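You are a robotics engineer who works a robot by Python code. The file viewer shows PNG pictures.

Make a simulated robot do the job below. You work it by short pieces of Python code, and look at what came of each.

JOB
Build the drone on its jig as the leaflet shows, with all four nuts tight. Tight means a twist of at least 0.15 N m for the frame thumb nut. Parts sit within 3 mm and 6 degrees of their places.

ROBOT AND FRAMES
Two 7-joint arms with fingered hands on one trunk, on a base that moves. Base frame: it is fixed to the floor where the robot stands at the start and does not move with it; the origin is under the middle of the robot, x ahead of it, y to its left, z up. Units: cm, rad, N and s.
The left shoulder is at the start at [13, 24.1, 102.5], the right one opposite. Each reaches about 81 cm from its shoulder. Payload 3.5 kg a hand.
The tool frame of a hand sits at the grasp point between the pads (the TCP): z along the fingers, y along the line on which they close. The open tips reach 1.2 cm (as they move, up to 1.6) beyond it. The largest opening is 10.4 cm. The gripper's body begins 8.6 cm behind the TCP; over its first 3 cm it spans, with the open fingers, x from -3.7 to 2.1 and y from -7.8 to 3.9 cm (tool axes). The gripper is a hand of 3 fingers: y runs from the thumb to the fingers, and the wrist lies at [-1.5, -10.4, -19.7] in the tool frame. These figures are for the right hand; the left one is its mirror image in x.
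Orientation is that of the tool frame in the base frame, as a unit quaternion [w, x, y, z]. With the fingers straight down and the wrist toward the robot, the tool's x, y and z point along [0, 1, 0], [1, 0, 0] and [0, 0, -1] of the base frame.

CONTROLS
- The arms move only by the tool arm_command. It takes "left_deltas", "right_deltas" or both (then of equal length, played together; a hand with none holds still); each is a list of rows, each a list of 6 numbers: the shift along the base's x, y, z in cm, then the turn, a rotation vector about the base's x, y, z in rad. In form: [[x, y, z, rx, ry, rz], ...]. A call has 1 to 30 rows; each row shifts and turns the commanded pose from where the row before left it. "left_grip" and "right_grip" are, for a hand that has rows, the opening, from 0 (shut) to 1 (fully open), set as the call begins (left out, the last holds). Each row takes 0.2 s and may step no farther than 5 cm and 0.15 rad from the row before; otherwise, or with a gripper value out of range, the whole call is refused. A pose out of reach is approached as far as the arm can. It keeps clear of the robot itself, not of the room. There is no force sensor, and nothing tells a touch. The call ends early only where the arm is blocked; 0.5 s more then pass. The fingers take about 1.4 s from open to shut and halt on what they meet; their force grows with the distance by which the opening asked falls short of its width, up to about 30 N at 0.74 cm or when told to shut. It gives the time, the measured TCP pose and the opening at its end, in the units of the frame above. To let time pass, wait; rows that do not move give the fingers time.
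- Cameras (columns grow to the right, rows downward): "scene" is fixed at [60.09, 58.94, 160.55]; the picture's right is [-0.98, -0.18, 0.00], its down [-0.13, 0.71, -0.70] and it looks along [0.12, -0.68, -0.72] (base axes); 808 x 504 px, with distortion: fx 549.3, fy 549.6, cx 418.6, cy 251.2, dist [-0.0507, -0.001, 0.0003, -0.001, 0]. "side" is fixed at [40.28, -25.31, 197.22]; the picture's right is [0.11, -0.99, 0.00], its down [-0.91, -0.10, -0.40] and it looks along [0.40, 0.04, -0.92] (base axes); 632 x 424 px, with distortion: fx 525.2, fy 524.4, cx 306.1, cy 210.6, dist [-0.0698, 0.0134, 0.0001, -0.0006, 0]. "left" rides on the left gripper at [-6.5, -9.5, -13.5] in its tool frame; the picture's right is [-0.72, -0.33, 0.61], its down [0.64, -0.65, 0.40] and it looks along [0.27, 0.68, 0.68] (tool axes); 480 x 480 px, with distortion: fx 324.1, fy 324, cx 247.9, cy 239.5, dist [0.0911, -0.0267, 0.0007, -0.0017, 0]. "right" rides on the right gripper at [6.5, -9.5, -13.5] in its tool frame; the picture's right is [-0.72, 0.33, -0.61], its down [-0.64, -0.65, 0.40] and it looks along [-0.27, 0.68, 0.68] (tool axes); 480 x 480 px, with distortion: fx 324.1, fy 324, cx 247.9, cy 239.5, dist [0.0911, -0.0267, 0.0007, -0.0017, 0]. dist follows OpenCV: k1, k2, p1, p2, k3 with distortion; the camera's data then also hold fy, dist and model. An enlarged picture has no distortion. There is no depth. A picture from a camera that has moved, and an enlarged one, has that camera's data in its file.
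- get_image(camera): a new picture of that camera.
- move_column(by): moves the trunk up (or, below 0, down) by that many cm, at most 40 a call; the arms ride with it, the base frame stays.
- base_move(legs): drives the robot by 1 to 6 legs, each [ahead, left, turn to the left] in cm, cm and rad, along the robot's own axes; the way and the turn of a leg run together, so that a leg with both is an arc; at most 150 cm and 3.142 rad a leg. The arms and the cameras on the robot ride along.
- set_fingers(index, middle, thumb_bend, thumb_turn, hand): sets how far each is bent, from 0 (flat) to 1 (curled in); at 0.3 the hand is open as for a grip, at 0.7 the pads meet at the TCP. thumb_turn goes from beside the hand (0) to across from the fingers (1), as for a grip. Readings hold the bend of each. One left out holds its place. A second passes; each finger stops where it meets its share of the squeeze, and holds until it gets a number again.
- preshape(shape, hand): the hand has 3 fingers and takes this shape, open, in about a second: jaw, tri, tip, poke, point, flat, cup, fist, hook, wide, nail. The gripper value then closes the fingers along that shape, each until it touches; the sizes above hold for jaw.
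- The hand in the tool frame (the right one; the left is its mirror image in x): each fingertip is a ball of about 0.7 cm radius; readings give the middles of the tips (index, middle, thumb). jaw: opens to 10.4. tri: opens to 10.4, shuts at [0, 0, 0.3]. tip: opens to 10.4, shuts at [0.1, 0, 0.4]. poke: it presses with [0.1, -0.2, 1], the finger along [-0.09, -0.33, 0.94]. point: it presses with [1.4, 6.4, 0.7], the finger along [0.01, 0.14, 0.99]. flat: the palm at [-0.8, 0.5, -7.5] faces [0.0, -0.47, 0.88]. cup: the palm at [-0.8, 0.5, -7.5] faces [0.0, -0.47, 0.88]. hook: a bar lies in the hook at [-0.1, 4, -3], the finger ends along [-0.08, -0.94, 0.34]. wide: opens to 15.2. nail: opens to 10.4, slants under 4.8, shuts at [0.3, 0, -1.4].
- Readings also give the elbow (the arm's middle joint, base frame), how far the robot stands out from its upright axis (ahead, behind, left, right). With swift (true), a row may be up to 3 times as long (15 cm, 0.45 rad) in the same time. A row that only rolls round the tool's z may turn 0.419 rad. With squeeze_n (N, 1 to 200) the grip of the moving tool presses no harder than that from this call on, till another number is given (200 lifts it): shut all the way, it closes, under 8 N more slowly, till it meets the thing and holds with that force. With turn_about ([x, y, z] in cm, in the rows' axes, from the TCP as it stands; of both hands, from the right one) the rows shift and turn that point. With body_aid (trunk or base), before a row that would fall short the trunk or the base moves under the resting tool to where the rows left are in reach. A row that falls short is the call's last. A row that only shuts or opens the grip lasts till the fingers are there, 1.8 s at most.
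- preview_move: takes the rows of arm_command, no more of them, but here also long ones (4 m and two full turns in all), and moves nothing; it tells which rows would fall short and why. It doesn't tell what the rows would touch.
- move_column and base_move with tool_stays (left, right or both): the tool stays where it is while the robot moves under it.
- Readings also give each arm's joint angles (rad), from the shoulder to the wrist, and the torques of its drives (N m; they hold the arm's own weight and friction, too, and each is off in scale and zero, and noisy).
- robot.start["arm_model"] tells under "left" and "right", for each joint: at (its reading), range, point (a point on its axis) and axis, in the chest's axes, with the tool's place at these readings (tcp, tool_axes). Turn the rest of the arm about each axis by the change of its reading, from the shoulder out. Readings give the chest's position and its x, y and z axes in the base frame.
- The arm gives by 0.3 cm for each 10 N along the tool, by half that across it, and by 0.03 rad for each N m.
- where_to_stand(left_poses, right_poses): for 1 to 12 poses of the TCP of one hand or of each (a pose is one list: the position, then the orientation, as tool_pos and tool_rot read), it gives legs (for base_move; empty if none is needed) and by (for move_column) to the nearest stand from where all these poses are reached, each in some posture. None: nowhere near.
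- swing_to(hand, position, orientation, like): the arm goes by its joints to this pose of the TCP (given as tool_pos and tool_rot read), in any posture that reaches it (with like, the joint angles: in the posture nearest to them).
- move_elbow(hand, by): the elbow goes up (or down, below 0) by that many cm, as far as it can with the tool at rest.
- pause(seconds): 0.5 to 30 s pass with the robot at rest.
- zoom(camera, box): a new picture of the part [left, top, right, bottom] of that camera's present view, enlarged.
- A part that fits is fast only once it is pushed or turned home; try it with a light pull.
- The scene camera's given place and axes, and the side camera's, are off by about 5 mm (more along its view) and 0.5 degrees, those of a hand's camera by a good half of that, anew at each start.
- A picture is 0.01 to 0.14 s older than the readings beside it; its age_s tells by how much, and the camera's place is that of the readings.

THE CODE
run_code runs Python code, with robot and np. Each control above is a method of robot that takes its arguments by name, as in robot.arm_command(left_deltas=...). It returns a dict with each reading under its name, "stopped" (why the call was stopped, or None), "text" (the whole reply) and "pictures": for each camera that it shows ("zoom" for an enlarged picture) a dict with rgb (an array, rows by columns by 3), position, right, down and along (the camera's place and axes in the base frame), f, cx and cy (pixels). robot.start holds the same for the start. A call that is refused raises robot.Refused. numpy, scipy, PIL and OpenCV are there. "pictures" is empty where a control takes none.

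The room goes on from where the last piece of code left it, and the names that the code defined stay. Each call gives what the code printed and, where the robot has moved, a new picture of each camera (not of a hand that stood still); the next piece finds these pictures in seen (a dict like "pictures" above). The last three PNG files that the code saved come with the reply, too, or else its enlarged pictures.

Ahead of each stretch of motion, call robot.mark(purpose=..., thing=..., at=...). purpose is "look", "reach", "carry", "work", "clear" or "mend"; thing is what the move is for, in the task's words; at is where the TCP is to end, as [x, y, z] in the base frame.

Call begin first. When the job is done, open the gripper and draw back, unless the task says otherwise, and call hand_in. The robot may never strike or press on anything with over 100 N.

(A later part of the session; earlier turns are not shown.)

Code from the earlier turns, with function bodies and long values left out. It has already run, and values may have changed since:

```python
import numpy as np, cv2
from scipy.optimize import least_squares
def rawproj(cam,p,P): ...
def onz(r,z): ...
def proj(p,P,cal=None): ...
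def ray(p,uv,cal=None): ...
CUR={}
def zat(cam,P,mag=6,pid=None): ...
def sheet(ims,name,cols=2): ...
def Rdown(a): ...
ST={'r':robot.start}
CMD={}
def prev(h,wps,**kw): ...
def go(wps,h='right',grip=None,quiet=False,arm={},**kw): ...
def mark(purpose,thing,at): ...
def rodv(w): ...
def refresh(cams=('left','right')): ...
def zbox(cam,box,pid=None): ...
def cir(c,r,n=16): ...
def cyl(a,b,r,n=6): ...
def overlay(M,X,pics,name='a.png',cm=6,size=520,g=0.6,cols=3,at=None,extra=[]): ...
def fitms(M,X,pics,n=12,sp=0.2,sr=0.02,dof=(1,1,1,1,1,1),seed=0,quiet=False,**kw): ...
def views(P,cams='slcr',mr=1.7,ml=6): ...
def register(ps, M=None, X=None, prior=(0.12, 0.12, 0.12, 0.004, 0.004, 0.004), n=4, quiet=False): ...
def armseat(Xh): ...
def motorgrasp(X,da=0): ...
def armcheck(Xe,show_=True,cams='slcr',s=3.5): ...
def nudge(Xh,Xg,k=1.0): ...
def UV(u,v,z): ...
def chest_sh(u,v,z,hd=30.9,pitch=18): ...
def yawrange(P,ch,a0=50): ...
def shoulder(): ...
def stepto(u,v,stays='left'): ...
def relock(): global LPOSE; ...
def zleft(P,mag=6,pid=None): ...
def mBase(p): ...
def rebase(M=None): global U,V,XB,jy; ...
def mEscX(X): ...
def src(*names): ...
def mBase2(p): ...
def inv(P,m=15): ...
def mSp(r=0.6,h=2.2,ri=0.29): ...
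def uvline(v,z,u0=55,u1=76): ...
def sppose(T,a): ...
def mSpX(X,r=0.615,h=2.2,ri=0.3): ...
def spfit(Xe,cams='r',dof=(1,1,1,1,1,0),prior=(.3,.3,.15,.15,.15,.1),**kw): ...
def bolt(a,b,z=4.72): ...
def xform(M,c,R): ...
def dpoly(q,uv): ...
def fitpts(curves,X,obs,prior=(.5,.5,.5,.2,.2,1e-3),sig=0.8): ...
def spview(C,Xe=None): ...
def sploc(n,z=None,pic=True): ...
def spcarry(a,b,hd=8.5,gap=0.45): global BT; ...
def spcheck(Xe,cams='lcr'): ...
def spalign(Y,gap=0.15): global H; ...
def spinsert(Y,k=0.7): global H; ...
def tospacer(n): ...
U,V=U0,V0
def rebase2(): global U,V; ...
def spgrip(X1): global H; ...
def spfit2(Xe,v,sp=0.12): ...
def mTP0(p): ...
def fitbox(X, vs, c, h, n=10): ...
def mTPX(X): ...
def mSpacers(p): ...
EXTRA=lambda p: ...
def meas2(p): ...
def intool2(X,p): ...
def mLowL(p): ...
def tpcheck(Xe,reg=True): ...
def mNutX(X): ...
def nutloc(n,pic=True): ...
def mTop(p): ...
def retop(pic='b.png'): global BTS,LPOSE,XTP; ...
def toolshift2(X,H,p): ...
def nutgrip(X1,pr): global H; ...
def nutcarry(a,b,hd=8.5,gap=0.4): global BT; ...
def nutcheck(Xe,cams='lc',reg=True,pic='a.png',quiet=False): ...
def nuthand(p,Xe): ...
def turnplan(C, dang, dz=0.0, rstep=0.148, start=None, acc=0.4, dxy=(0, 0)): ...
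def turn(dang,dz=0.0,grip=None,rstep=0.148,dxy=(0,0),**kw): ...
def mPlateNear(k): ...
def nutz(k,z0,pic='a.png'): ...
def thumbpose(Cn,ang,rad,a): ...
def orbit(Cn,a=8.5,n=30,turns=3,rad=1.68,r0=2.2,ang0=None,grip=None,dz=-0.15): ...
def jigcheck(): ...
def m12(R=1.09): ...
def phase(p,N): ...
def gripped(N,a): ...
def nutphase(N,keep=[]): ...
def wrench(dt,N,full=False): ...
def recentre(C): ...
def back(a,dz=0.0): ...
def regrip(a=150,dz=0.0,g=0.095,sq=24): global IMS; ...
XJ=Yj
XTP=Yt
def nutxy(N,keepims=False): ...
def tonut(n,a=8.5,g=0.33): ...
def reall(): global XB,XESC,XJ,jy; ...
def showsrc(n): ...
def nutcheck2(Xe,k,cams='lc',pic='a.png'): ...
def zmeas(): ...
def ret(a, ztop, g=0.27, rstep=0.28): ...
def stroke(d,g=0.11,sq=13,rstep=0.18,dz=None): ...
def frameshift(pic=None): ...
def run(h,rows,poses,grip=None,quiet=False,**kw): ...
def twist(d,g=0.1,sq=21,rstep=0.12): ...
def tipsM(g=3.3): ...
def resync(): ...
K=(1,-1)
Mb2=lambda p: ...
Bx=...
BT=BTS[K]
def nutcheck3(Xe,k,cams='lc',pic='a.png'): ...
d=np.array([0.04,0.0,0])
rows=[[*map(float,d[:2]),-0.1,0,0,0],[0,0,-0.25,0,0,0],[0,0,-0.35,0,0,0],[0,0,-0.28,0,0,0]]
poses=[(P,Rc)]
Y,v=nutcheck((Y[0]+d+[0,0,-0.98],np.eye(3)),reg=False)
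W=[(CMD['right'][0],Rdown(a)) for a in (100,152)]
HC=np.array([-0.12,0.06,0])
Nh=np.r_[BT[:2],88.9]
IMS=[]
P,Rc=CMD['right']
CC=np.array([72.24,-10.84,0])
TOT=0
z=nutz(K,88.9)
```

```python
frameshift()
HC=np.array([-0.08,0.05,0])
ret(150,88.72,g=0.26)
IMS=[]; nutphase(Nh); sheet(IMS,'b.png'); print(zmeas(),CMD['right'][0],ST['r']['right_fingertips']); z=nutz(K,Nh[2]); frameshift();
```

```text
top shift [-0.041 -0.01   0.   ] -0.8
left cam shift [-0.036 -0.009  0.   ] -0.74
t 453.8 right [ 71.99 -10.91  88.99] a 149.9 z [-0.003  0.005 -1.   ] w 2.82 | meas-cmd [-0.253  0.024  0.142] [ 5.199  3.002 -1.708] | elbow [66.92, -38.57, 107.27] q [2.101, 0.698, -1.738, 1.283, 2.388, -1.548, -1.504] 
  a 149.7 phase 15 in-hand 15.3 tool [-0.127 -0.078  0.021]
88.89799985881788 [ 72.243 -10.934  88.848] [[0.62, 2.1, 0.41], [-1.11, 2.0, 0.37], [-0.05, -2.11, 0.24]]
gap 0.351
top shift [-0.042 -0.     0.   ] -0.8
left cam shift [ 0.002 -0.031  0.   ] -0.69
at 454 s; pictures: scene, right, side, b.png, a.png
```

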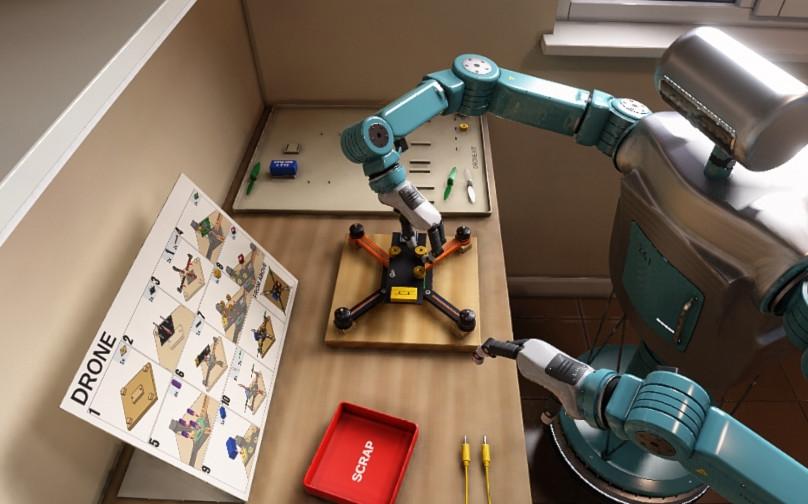

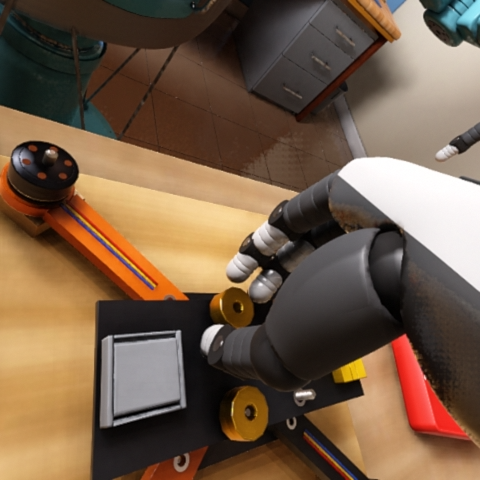

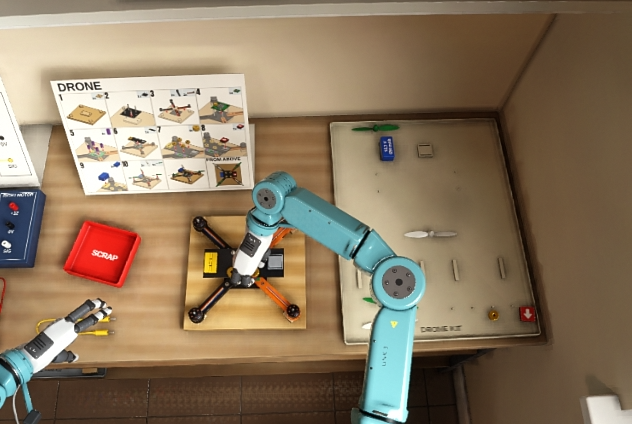

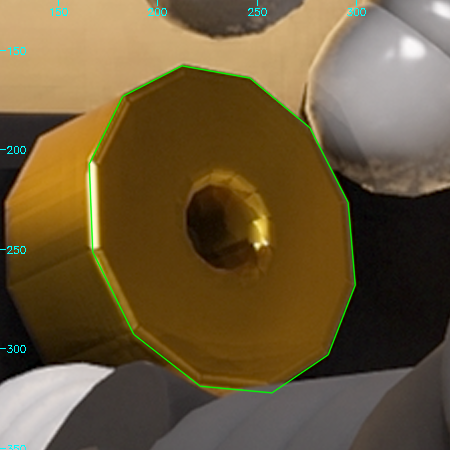

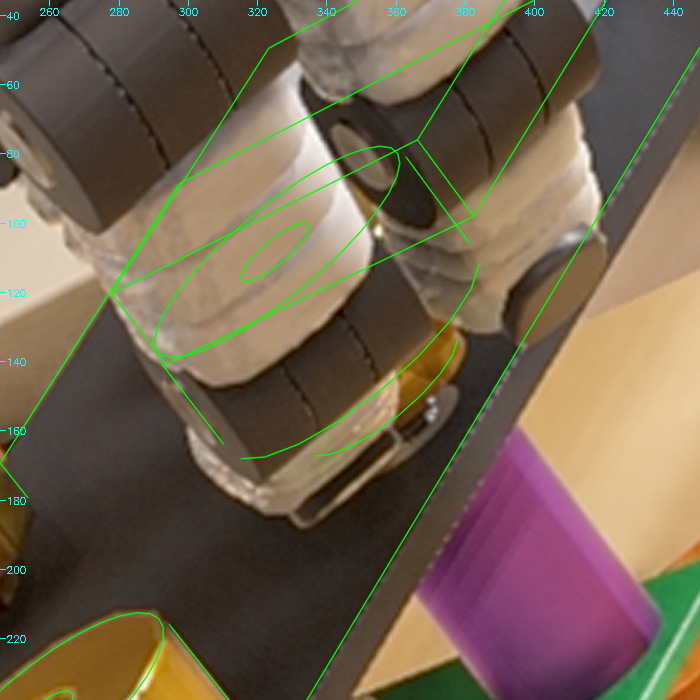

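```python
CC=np.array([72.28,-10.84,0]); IMS=[]; Nh[2]=88.78
for i in range(3):
    if i and not ret(150,Nh[2],g=0.26): break
    if not stroke(-240,g=0.12,sq=9): break
    TOT+=240
    z=nutz(K,Nh[2]-0.05); Nh[2]=z; nutphase(Nh); print(TOT,ST['r']['right_fingertips'],zmeas())
    if z-1.4-XTP[0][2]<0.0: break
sheet(IMS,'b.png',3); frameshift();
```

```text
t 460.4 right [ 72.17 -10.76  88.86] a -90.9 z [-0.002 -0.002 -1.   ] w 1.67 | meas-cmd [-0.19   0.03   0.062] [ -2.   2. -16.] | elbow [62.95, -26.43, 115.15] q [2.36, 0.229, -2.187, 1.292, 2.056, -1.915, 2.941] 
gap 0.203
  a -91.0 phase 16 in-hand 17.0 tool [-0.094 -0.049 -0.021]
240 [[0.6, 1.47, 0.32], [-1.11, 1.33, 0.38], [-0.04, -1.63, 0.31]] 88.78345192922444
t 465.2 right [ 72.22 -10.96  88.95] a 149.5 z [-0.004 -0.    -1.   ] w 2.56 | meas-cmd [-0.063 -0.026  0.057] [-0.268  4.465 -8.905] | elbow [66.89, -38.5, 107.36] q [2.098, 0.695, -1.731, 1.271, 2.382, -1.557, -1.503] 
t 471.4 right [ 72.27 -10.73  88.92] a -90.9 z [ 0.006 -0.002 -1.   ] w 1.5 | meas-cmd [-0.09   0.06   0.077] [ -2.  -6. -16.] | elbow [62.69, -25.6, 115.55] q [2.375, 0.211, -2.231, 1.292, 2.08, -1.887, 2.932] 
gap 0.151
  a -91.0 phase 18 in-hand 19.0 tool [-0.247  0.052  0.254]
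480 [[0.56, 1.29, 0.43], [-1.07, 1.42, 0.3], [0.01, -1.59, 0.24]] 88.92530389510085
t 476.3 right [ 72.17 -10.82  88.66] a 149.3 z [-0.003  0.001 -1.   ] w 2.58 | meas-cmd [-0.113  0.114 -0.083] [  0.732   2.732 -11.634] | elbow [66.94, -38.63, 107.05] q [2.089, 0.696, -1.724, 1.278, 2.375, -1.55, -1.497] 
t 482.5 right [ 72.19 -10.76  88.7 ] a -91.0 z [ 0.004 -0.002 -1.   ] w 1.5 | meas-cmd [-0.17   0.03   0.007] [ -2.     -4.    -17.999] | elbow [62.54, -26.16, 115.33] q [2.368, 0.227, -2.199, 1.299, 2.065, -1.904, 2.944] 
gap 0.094
  a -91.2 phase 15 in-hand 16.2 tool [-0.126 -0.038  0.005]
720 [[0.57, 1.45, 0.39], [-1.12, 1.33, 0.3], [0.01, -1.57, 0.26]] 88.66255909413539
top shift [-0.033  0.001  0.   ] -0.5
left cam shift [-0.107  0.067  0.   ] -0.46
at 483 s; pictures: scene, right, side, a.png, b.png
```

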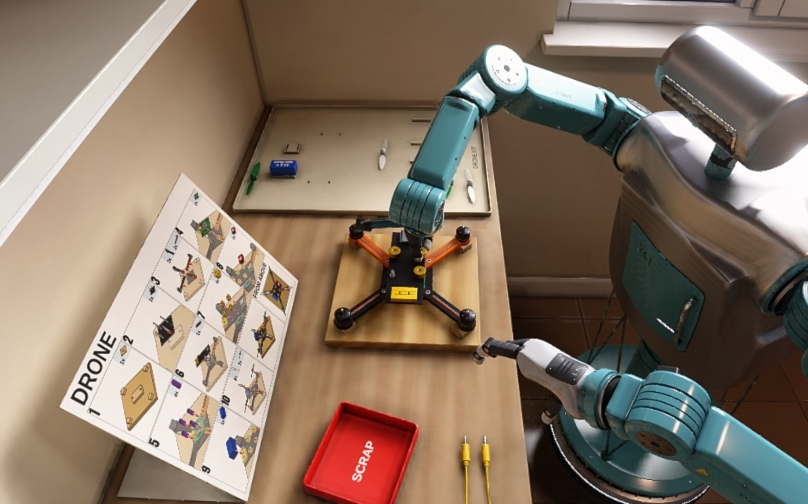

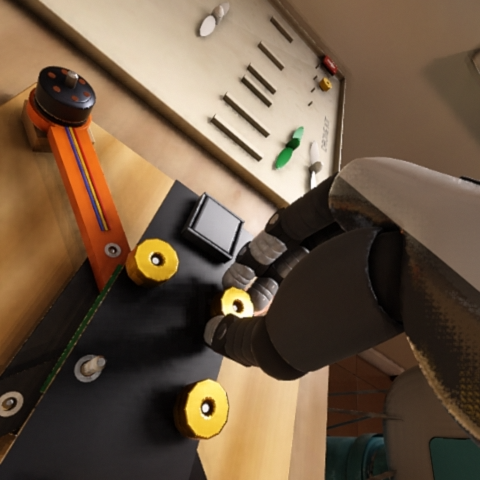

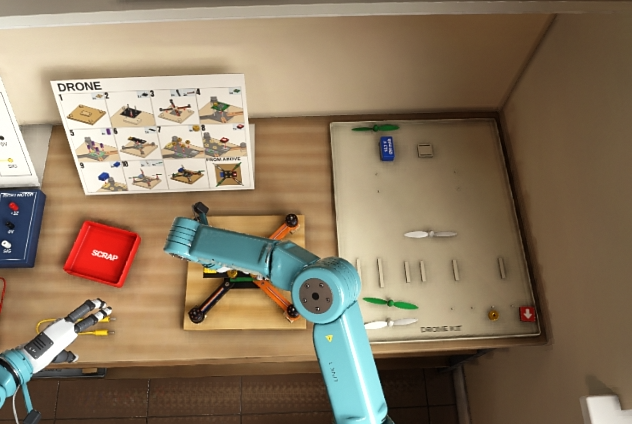

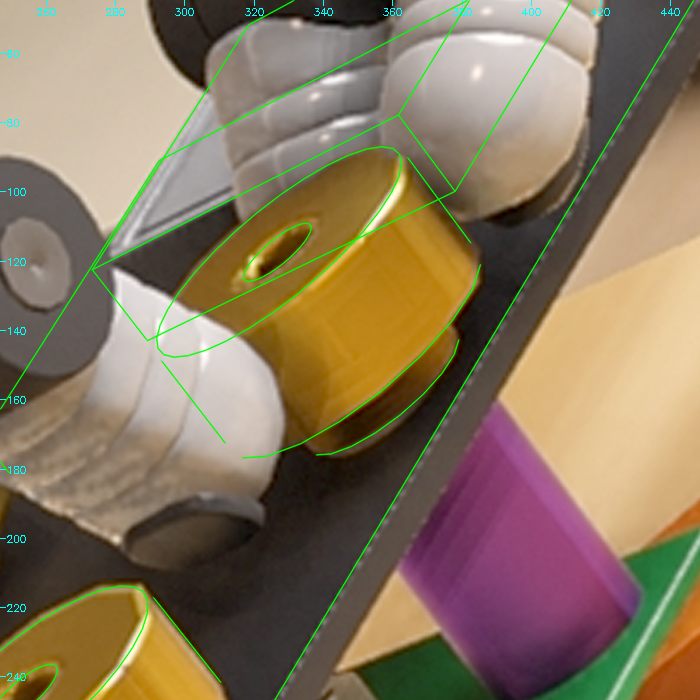

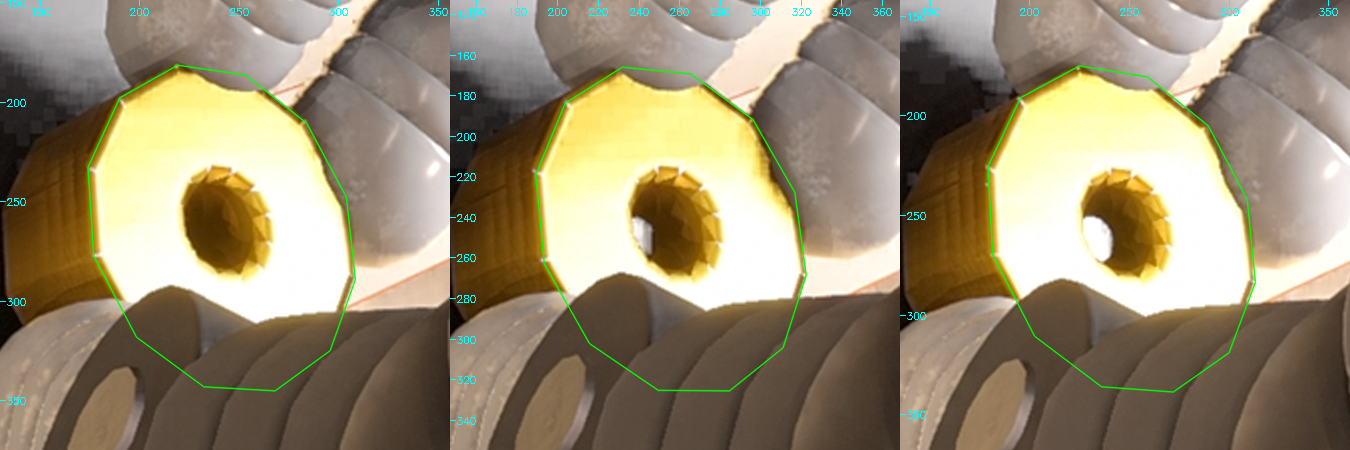

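```python
IMS=[]
for a0,d in ((150,-240),(110,-200)):
    if not ret(a0,Nh[2]-0.03,g=0.26): break
    if not stroke(d,g=0.12,sq=9): break
    TOT-=d
    z=nutz(K,Nh[2]-0.05); Nh[2]=z; nutphase(Nh); print(TOT,ST['r']['right_fingertips'],zmeas())
sheet(IMS,'b.png',3); frameshift();
```

```text
t 487.5 right [ 72.21 -10.91  88.77] a 149.2 z [-0.002 -0.001 -1.   ] w 2.51 | meas-cmd [-0.073  0.024  0.   ] [ -1.      1.731 -14.36 ] | elbow [66.69, -38.45, 107.95] q [2.117, 0.698, -1.758, 1.283, 2.396, -1.541, -1.503] 
t 493.8 right [ 72.19 -10.65  88.86] a -91.0 z [ 0.002 -0.004 -1.   ] w 1.52 | meas-cmd [-0.17  0.14  0.14] [ -4.     -2.    -17.999] | elbow [62.5, -26.15, 115.34] q [2.368, 0.222, -2.208, 1.292, 2.068, -1.902, 2.936] 
gap 0.042
  a -90.9 phase 16 in-hand 16.9 tool [-0.269  0.065  0.176]
960 [[0.52, 1.34, 0.46], [-1.06, 1.46, 0.26], [-0.12, -1.63, 0.33]] 88.80176590012155
t 498.4 right [ 71.95 -10.88  88.7 ] a 108.9 z [-0.005  0.003 -1.   ] w 2.54 | meas-cmd [-0.272  0.034  0.095] [  3.246   4.636 -19.426] | elbow [65.58, -45.64, 108.63] q [2.248, 0.932, -1.868, 1.674, 2.224, -1.049, -0.782] 
t 504.1 right [ 72.22 -10.62  88.76] a -91.1 z [-0.002 -0.006 -1.   ] w 1.78 | meas-cmd [-0.14   0.17   0.196] [ -6.      2.    -19.999] | elbow [62.58, -25.91, 115.4] q [2.417, 0.208, -2.255, 1.309, 2.117, -1.878, 2.927] 
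gap 0.004
  a -91.2 phase 8 in-hand 9.2 tool [-0.089 -0.032 -0.037]
1160 [[0.62, 1.35, 0.31], [-0.99, 1.42, 0.4], [-0.01, -1.53, 0.21]] 88.62584191061174
top shift [-0.052 -0.007  0.   ] -0.71
left cam shift [ 0.422 -0.275  0.   ] -0.76
at 504 s; pictures: scene, side, a.png, b.png
```

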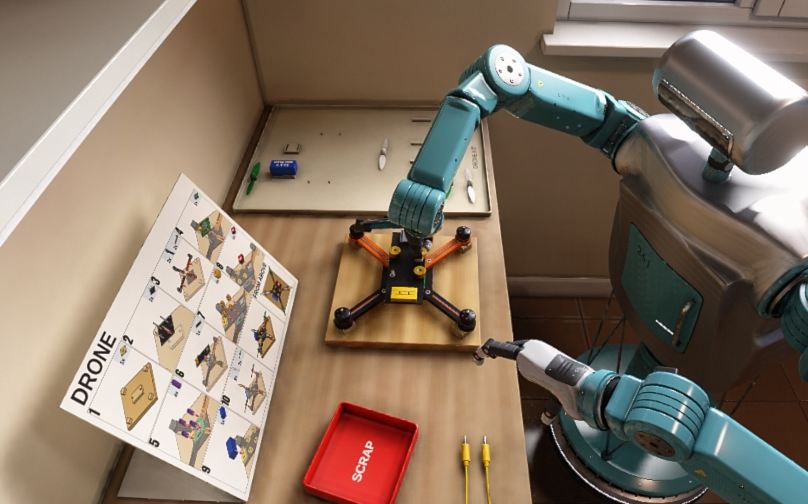

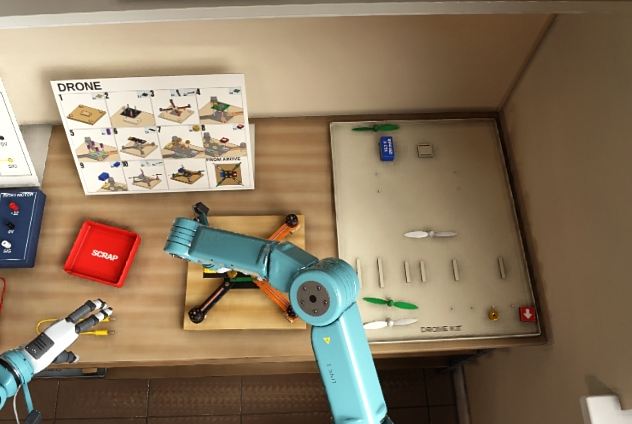

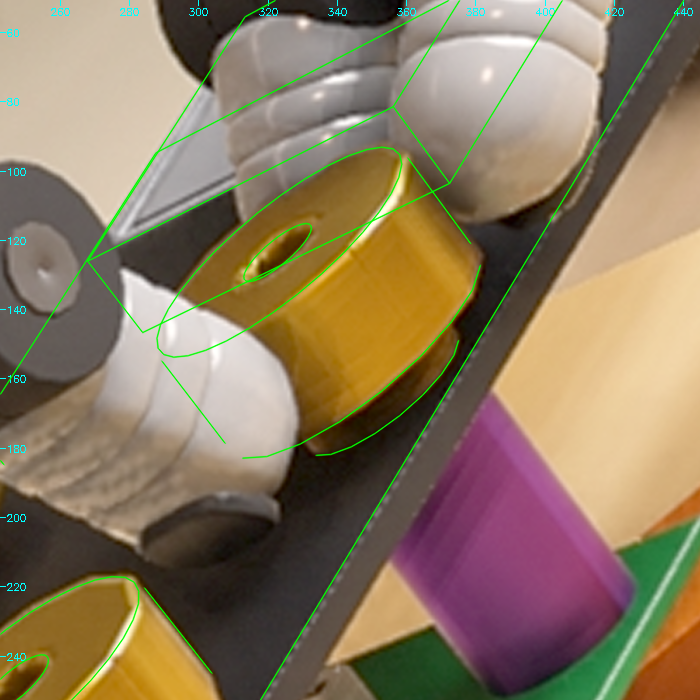

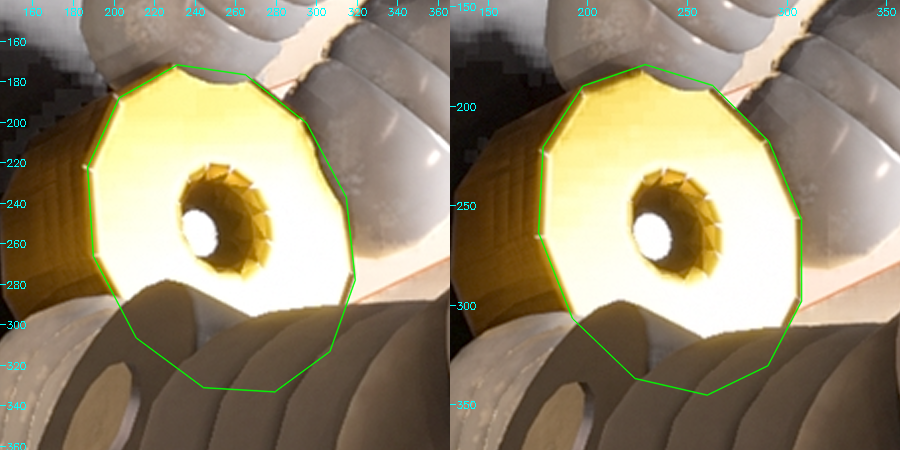

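```python
HC=np.array([-0.02,0.05,0])
ret(80,88.44,g=0.26); IMS=[]; ph0,a0=nutphase(Nh); print(zmeas()); sheet(IMS,'b.png',3)
```

```text
t 508.2 right [ 72.06 -10.8   88.49] a 78.9 z [-0.004  0.002 -1.   ] w 2.65 | meas-cmd [-0.192  0.086 -0.038] [  2.342   3.812 -19.828] | elbow [63.75, -48.33, 109.91] q [2.417, 0.998, -2.025, 1.929, 1.824, -0.829, 0.017] 
  a 78.8 phase 9 in-hand 20.2 tool [-0.056  0.06  -0.004]
88.507607889707
at 508 s; pictures: scene, right, side, b.png
```

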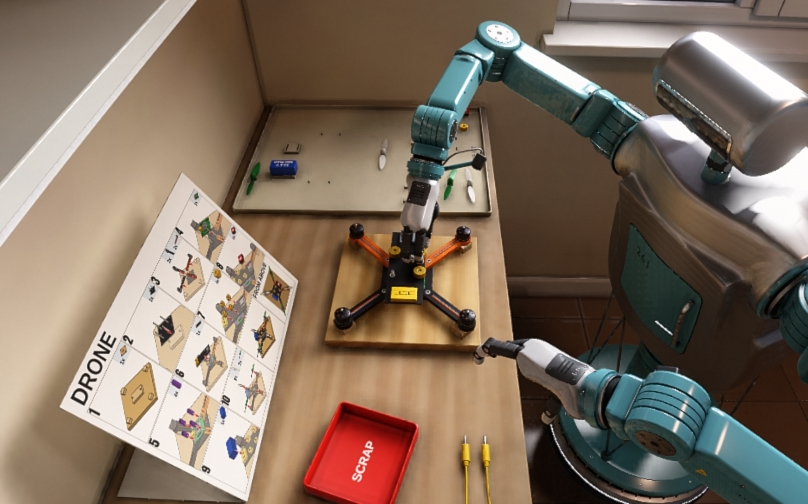

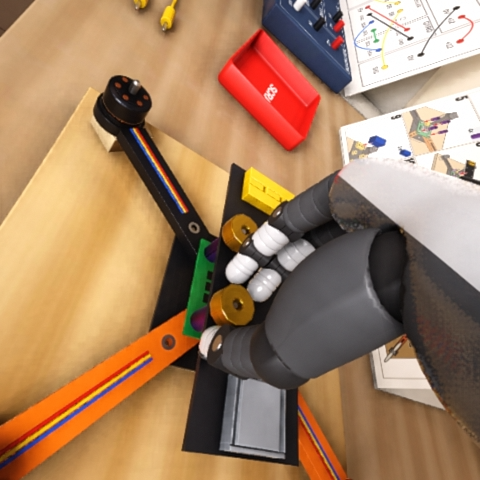

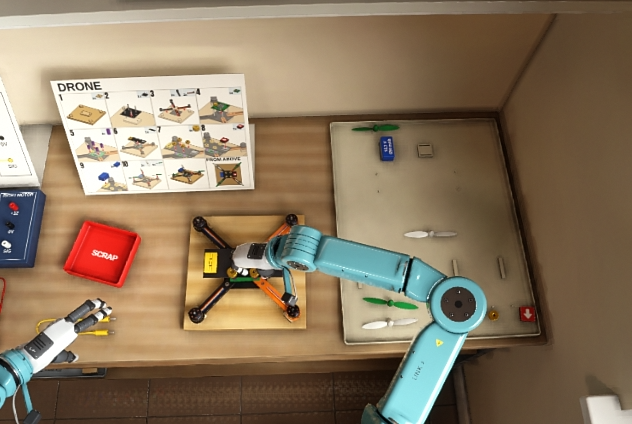

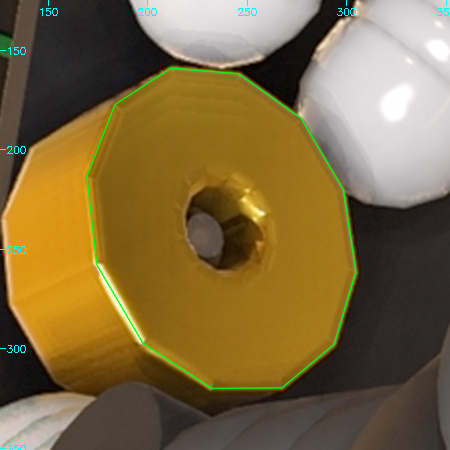

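```python
def tighten(ph0,a0,g=0.095,sq=24,d=-22,nmax=5):
    P,Rc=CMD['right']; first=True
    for i in range(nmax):
        P,Rc=CMD['right']; rows,poses=turnplan(P+Rc@HC,d,0,0.11)
        if first: rows=[[0]*6]*2+rows; poses=[poses[0]]*2+poses; first=False
        run('right',rows,poses,g,squeeze_n=sq); ph,a=nutphase(Nh); tp=ST['r']['right_fingertips']
        adv=(ph0-ph+4)%30-4; print('   nut advanced %.0f of %.0f'%(adv,a0-a),'tips',tp); ph0,a0=ph,a
        if adv<12 or abs(tp[2][0])>0.22: break
    return ph0,a0
ph0,a0=tighten(ph0,a0); sheet(IMS,'b.png',3); frameshift();
```

```text
t 511.5 right [ 72.11 -10.87  88.51] a 57.4 z [-0.001  0.002 -1.   ] w 1.48 | meas-cmd [-0.127  0.002 -0.018] [  2.473   1.371 -11.002] | elbow [63.46, -47.47, 112.13] q [2.498, 0.969, -2.107, 2.063, 1.461, -0.862, 0.693] 
  a 57.2 phase 15 in-hand 17.8 tool [-0.107  0.177 -0.045]
   nut advanced 24 of 22 tips [[0.58, 1.64, 0.39], [-1.11, 1.46, 0.31], [-0.03, -1.35, 0.39]]
t 513.2 right [ 72.01 -10.76  88.51] a 35.0 z [-0.002  0.005 -1.   ] w 1.4 | meas-cmd [-0.218  0.093 -0.018] [  5.379   1.748 -17.909] | elbow [63.49, -45.44, 113.71] q [2.536, 0.869, -2.129, 2.131, 1.265, -1.059, 1.274] 
  a 34.9 phase 26 in-hand 21.1 tool [-0.056  0.136 -0.057]
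   nut advanced 19 of 22 tips [[0.69, 1.51, 0.35], [-1.11, 1.38, 0.45], [-0.05, -1.4, 0.3]]
t 514.7 right [ 72.08 -10.76  88.67] a 13.2 z [ 0.  0. -1.] w 1.44 | meas-cmd [-0.147  0.073  0.142] [  0.     0.   -13.35] | elbow [63.89, -41.58, 115.15] q [2.522, 0.733, -2.105, 2.11, 1.265, -1.302, 1.696] 
  a 13.0 phase 1 in-hand 18.0 tool [-0.031  0.044 -0.166]
   nut advanced 25 of 22 tips [[0.63, 1.5, 0.34], [-1.11, 1.38, 0.45], [-0.05, -1.4, 0.3]]
t 516.2 right [ 72.08 -10.73  88.63] a -8.9 z [ 0.005  0.004 -1.   ] w 1.44 | meas-cmd [-0.153  0.083  0.102] [  3.936  -4.528 -16.087] | elbow [63.92, -37.14, 116.66] q [2.517, 0.581, -2.114, 2.023, 1.379, -1.487, 2.051] 
  a -9.0 phase 9 in-hand 18.0 tool [-0.042  0.087 -0.053]
   nut advanced 22 of 22 tips [[0.63, 1.5, 0.34], [-1.09, 1.29, 0.49], [-0.05, -1.4, 0.3]]
t 517.7 right [ 72.03 -10.53  88.58] a -30.8 z [ 0.002  0.004 -1.   ] w 1.44 | meas-cmd [-0.217  0.268  0.052] [  3.73   -2.463 -14.36 ] | elbow [63.58, -33.19, 116.99] q [2.484, 0.456, -2.11, 1.868, 1.546, -1.642, 2.332] 
  a -31.0 phase 19 in-hand 20.0 tool [-0.025  0.075 -0.056]
   nut advanced 20 of 22 tips [[0.63, 1.5, 0.34], [-1.09, 1.29, 0.49], [-0.05, -1.4, 0.3]]
top shift [0.059 0.003 0.   ] -0.56
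left cam shift [ 0.056 -0.014  0.   ] -0.57
at 518 s; pictures: scene, right, side, b.png
```

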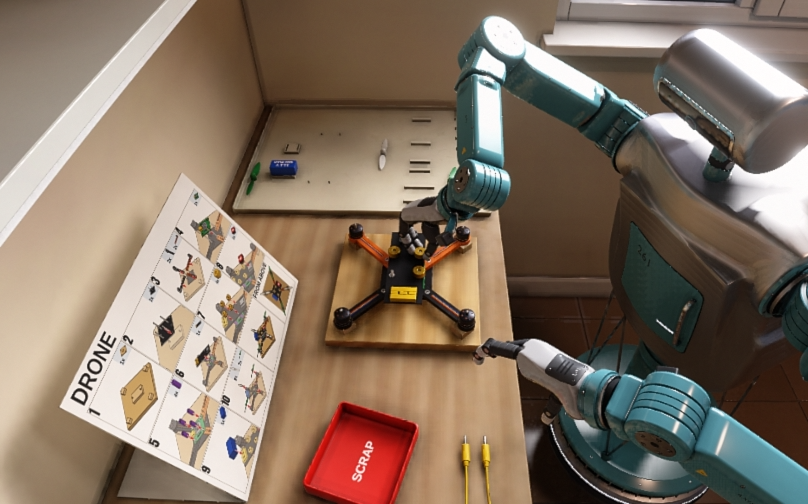

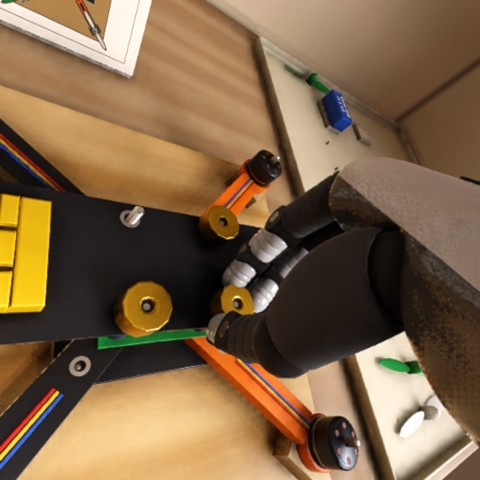

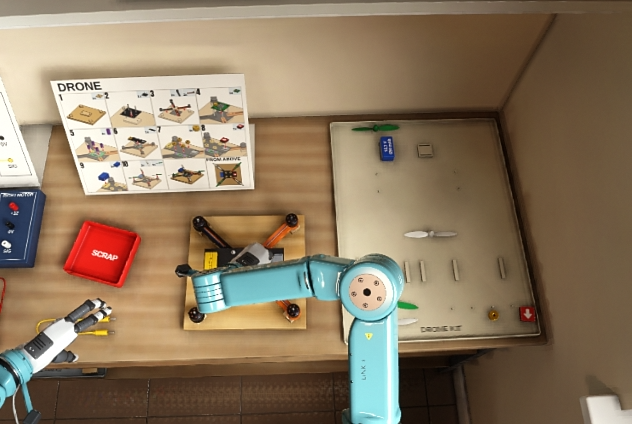

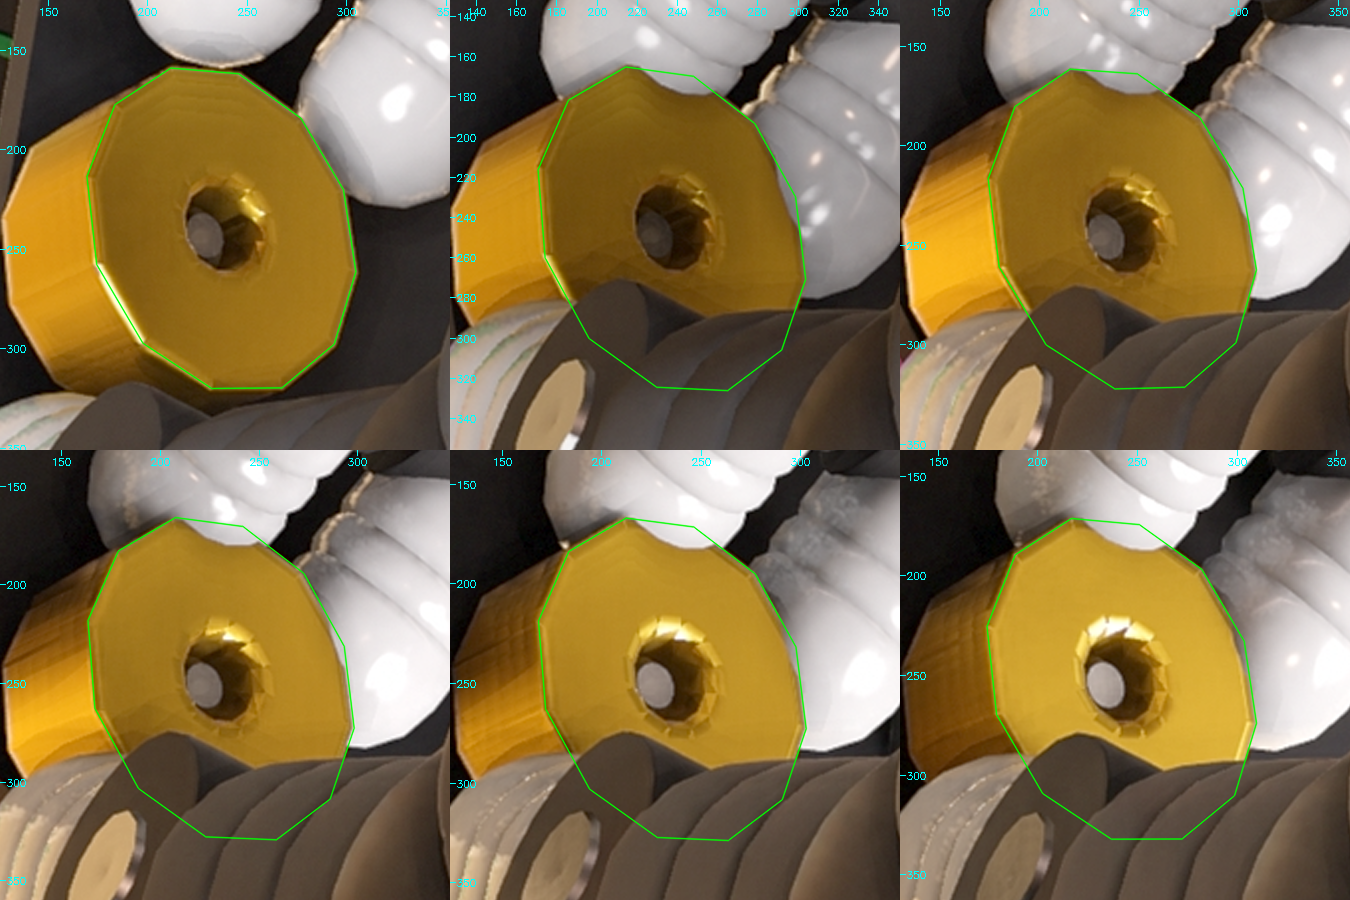

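```python
def tighten(ph0,a0,g=0.095,sq=24,d=-22,nmax=5,first=False):
    for i in range(nmax):
        P,Rc=CMD['right']; rows,poses=turnplan(P+Rc@HC,d,0,0.11)
        if first: rows=[[0]*6]*2+rows; poses=[poses[0]]*2+poses
        run('right',rows,poses,g if first else None,squeeze_n=sq); first=False; ph,a=nutphase(Nh); tp=ST['r']['right_fingertips']
        adv=(ph0-ph+4)%30-4; print('   nut advanced %.0f of %.0f'%(adv,a0-a),'tips',tp); ph0,a0=ph,a
        if adv<12 or abs(tp[2][0])>0.22: break
    return ph0,a0
IMS=[]; ph0,a0=tighten(ph0,a0,nmax=3); sheet(IMS,'b.png',3); frameshift(); z=nutz(K,Nh[2])
```

```text
t 519.2 right [ 72.02 -10.49  88.62] a -52.6 z [-0.001  0.004 -1.   ] w 1.44 | meas-cmd [-0.245  0.298  0.092] [ 3.782  1.302 -9.604] | elbow [63.42, -29.99, 116.14] q [2.429, 0.36, -2.098, 1.672, 1.717, -1.784, 2.567] 
  a -52.8 phase 28 in-hand 20.8 tool [-0.102  0.134  0.026]
   nut advanced 21 of 22 tips [[0.63, 1.5, 0.34], [-1.08, 1.47, 0.4], [-0.05, -1.44, 0.31]]
t 520.7 right [ 72.19 -10.66  88.69] a -74.9 z [ 0.    -0.002 -1.   ] w 1.45 | meas-cmd [-0.095  0.126  0.162] [ -1.981  -0.278 -16.397] | elbow [62.71, -27.63, 116.32] q [2.417, 0.262, -2.187, 1.457, 1.941, -1.836, 2.779] 
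  a -75.0 phase 10 in-hand 25.0 tool [-0.139  0.049 -0.002]
   nut advanced 18 of 22 tips [[0.69, 1.36, 0.25], [-1.17, 1.31, 0.35], [-0.14, -1.51, 0.26]]
t 522.3 right [ 72.21 -10.63  88.66] a -96.9 z [ 0.002  0.004 -1.   ] w 1.47 | meas-cmd [-0.095  0.162  0.132] [  3.891  -2.207 -15.376] | elbow [63.01, -26.1, 114.56] q [2.354, 0.227, -2.19, 1.255, 2.107, -1.929, 3.018] 
  a -97.0 phase 17 in-hand 24.0 tool [-0.121  0.049 -0.039]
   nut advanced 23 of 22 tips [[0.54, 1.39, 0.31], [-1.17, 1.31, 0.35], [-0.14, -1.51, 0.26]]
top shift [-0.017 -0.016  0.   ] -0.96
left cam shift [ 0.008 -0.076  0.   ] -1.08
gap -0.030
at 522 s; pictures: scene, right, side, b.png, a.png
```

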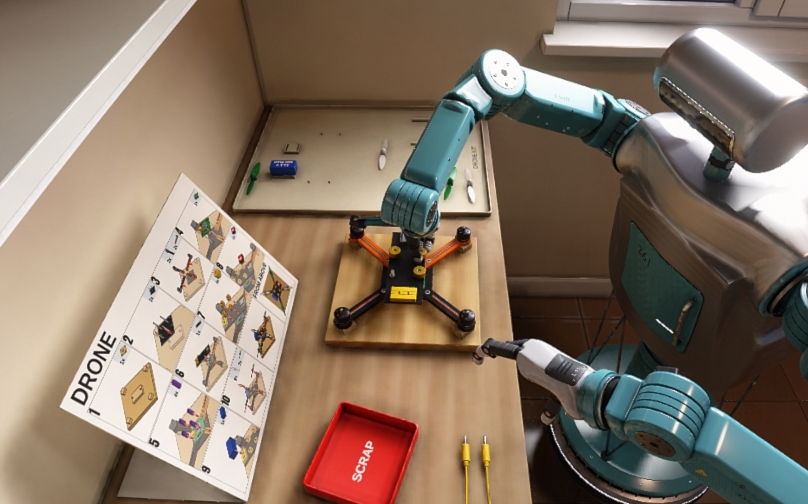

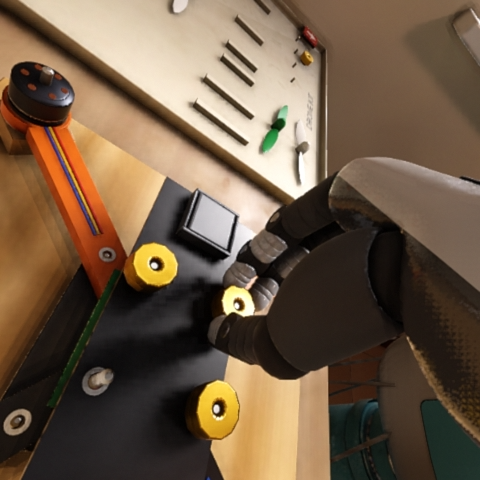

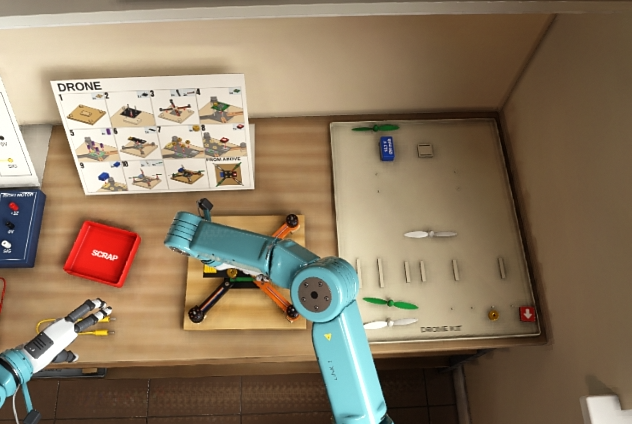

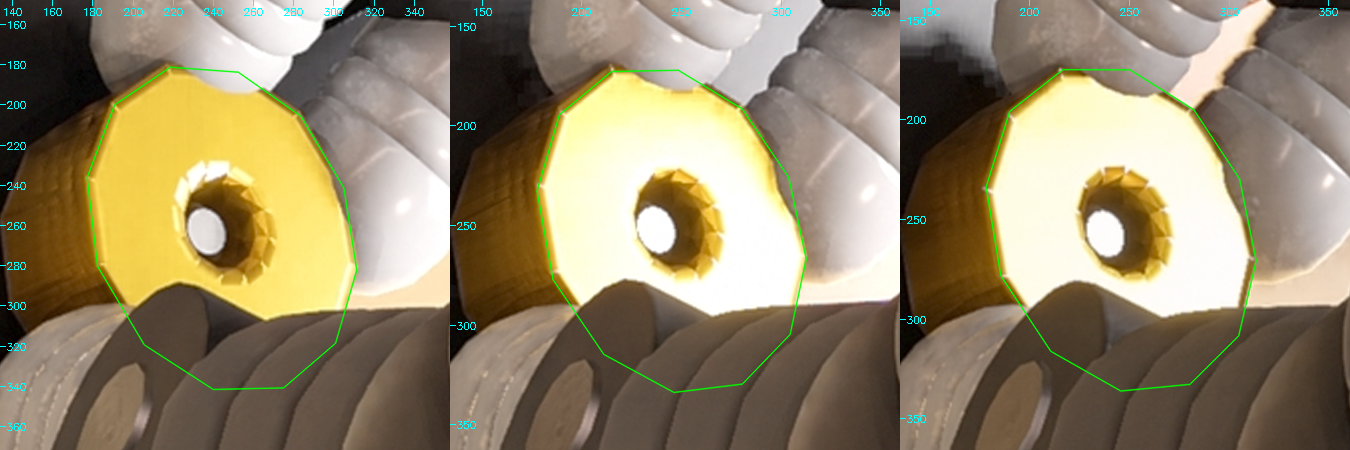

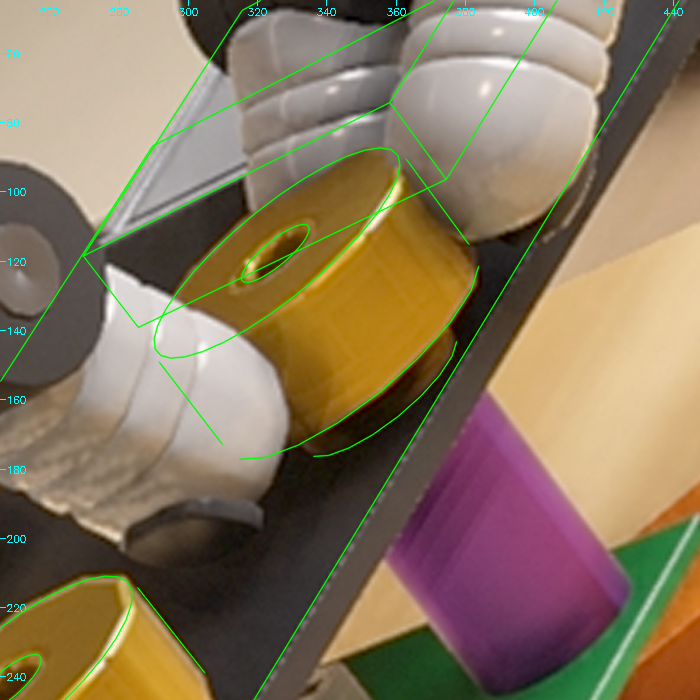

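```python
HC=np.array([0.0,0.05,0]); TOT+=176
ret(60,88.42,g=0.26); IMS=[]; ph0,a0=nutphase(Nh); print(zmeas())
p=zat('right',Nh,4); t=intool2(phase(p,Nh)[1],p)[0]
if abs(t[0])<0.16 and abs(t[1]-0.05)<0.2:
    ph0,a0=tighten(ph0,a0,d=-24,nmax=4,first=True)
sheet(IMS,'b.png',3); frameshift();
```

```text
t 526.8 right [ 72.26 -10.78  88.53] a 59.0 z [-0.003  0.005 -1.   ] w 2.8 | meas-cmd [0.005 0.103 0.007] [  4.898   2.828 -16.797] | elbow [63.63, -48.16, 111.74] q [2.496, 0.974, -2.105, 2.051, 1.489, -0.85, 0.634] 
  a 59.0 phase 19 in-hand 20.0 tool [ 0.136 -0.06  -0.071]
88.49371283427867
t 529.9 right [ 72.05 -10.84  88.56] a 35.1 z [ 0.005  0.004 -1.   ] w 1.38 | meas-cmd [-0.19   0.029  0.037] [  4.436  -4.504 -15.213] | elbow [63.41, -45.75, 113.74] q [2.525, 0.878, -2.119, 2.133, 1.257, -1.065, 1.269] 
  a 35.0 phase 15 in-hand 10.0 tool [ 0.139  0.045 -0.023]
   nut advanced 4 of 24 tips [[0.74, 1.5, 0.39], [-1.15, 1.07, 0.28], [-0.18, -1.41, 0.24]]
top shift [-0.     0.008  0.   ] -1.49
left cam shift [0.002 0.025 0.   ] -1.46
at 530 s; pictures: scene, right, side, b.png
```

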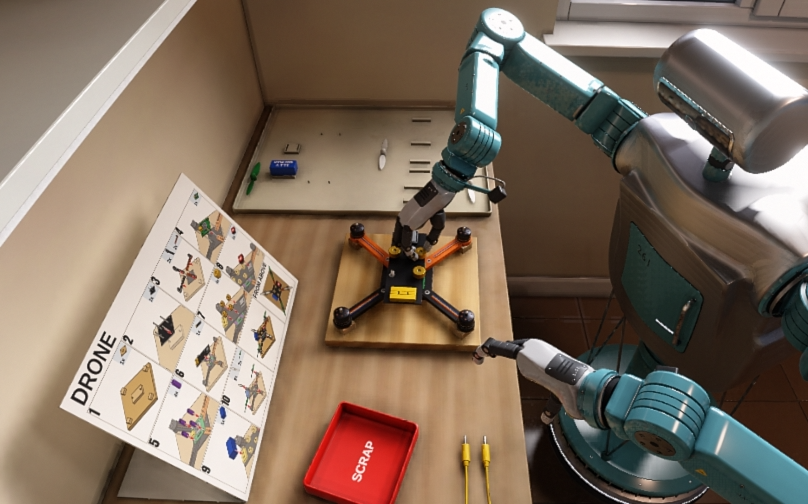

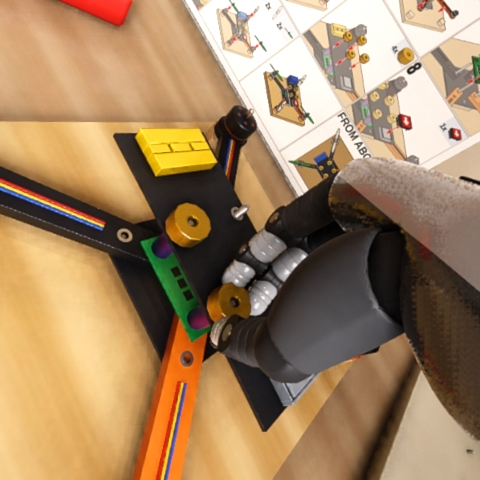

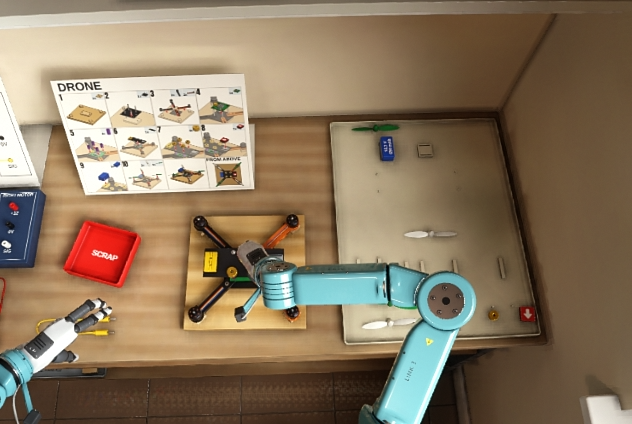

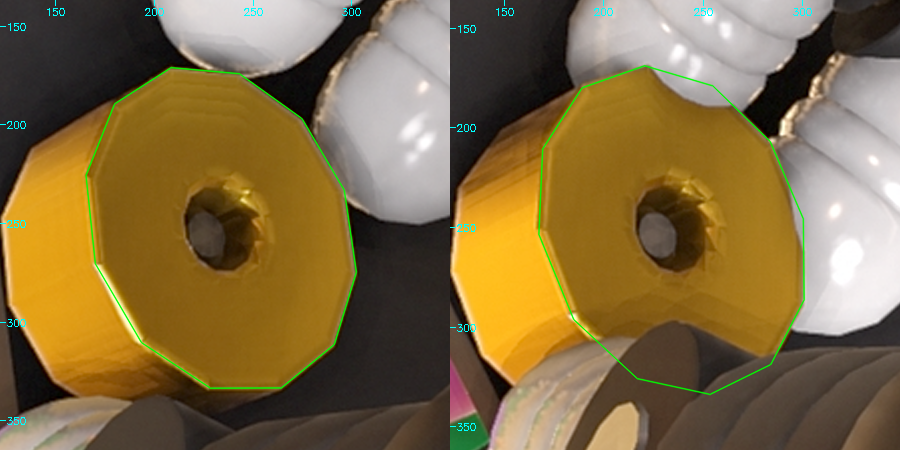

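```python
def tiles(mag=3):
    refresh(('right',)); w=480//mag; out=[]
    for i in range(mag):
        for j in range(mag):
            out.append(zbox('right',[i*w,j*w,(i+1)*w,(j+1)*w]))
    return out
def scenez(o,d):
    # depth model: bench, tray floor, jig board; None elsewhere
    if d[2]>-0.15: return None
    P=onz((o,d),XJB_Z); l=XJ[1].T@(P-XJ[0])
    if abs(l[0])<13.5 and abs(l[1])<13.5: return P
    P=onz((o,d),80.33); u,v_=P@U,P@V
    if 41<u<84 and 56<v_<111: return P
    P=onz((o,d),79.87); u,v_=P@U,P@V
    if u<40 and 52<v_<90: return P
    return None
def camshift(T1,T2,verbose=True):
    Ps=[];uv2=[];idx=[]
    for k,(p,q) in enumerate(zip(T1,T2)):
        a=cv2.GaussianBlur(cv2.cvtColor(p['rgb'],cv2.COLOR_RGB2GRAY),(0,0),1.2); b=cv2.GaussianBlur(cv2.cvtColor(q['rgb'],cv2.COLOR_RGB2GRAY),(0,0),1.2)
        f=cv2.goodFeaturesToTrack(a,60,0.01,14,blockSize=11)
        if f is None: continue
        g,st,er=cv2.calcOpticalFlowPyrLK(a,b,f,None,winSize=(31,31),maxLevel=3); h,st2,_=cv2.calcOpticalFlowPyrLK(b,a,g,None,winSize=(31,31),maxLevel=3)
        ev=cv2.cornerMinEigenVal(a,11)
        for x,y,z_,s in zip(f[:,0],g[:,0],h[:,0],st[:,0]&st2[:,0]):
            if not s or np.linalg.norm(x-z_)>0.3 or min(x)<18 or max(x)>462 or ev[int(x[1]),int(x[0])]<2e-5: continue
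            o,d=ray(p,x); P=scenez(o,d)
            if P is None: continue
            c,R=meas2(p); dl=R.T@d; r0=rawproj('right',CUR['right'],P)[0]
            if r0[0]>190 and r0[1]>150 and r0[1]>150+max(0,330-r0[0])*0.75 and r0[1]<400+max(0,r0[0]-400): continue
            if np.linalg.norm(P[:2]-XTP[0][:2])<9: continue
            Ps.append(P); uv2.append(y); idx.append(k)
    Ps=np.array(Ps); uv2=np.array(uv2); idx=np.array(idx); c,R=meas2(T1[0])
    def res(x):
        Q=(Ps-c-x[:3])@rodv(x[3:])+c; r=np.zeros((len(Ps),2))
        for k in set(idx): r[idx==k]=proj(T1[k],Q[idx==k])-uv2[idx==k]
        return r.ravel()
    s=least_squares(res,np.zeros(6),loss='cauchy',f_scale=0.5,x_scale=[.1]*3+[.003]*3)
    r=np.linalg.norm(res(s.x).reshape(-1,2),axis=1); sd=np.sqrt(np.diag(np.linalg.inv(s.jac.T@s.jac)))*0.4
    print('hand moved',s.x[:3],'cm turned',s.x[3:]*1000,'mrad  sd',sd[3:]*1000,'inl',(r<1).sum(),len(r),'median',np.median(r).round(2))
    return s.x,Ps,r
print(XJ[0])
XJB_Z=XJ[0][2]-1.2
T1=tiles()
ph0,a0=tighten(ph0,a0,d=-15,nmax=1)
T2=tiles(); sheet(IMS,'b.png',3); frameshift();
```

```text
[74.152 -7.882 83.241]
t 531.2 right [ 71.96 -10.79  88.44] a 20.2 z [ 0.002  0.003 -1.   ] w 1.54 | meas-cmd [-0.273  0.068 -0.083] [  3.297  -2.266 -13.897] | elbow [63.65, -43.21, 115.43] q [2.527, 0.78, -2.124, 2.133, 1.239, -1.216, 1.581] 
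  a 20.2 phase 2 in-hand 11.8 tool [0.047 0.114 0.032]
   nut advanced 13 of 15 tips [[0.6, 1.5, 0.34], [-1.06, 1.25, 0.27], [0.46, -1.4, 0.19]]
top shift [0.002 0.031 0.   ] -1.4
left cam shift [ 0.047 -0.008  0.   ] -1.45
at 531 s; pictures: scene, right, side, b.png
```

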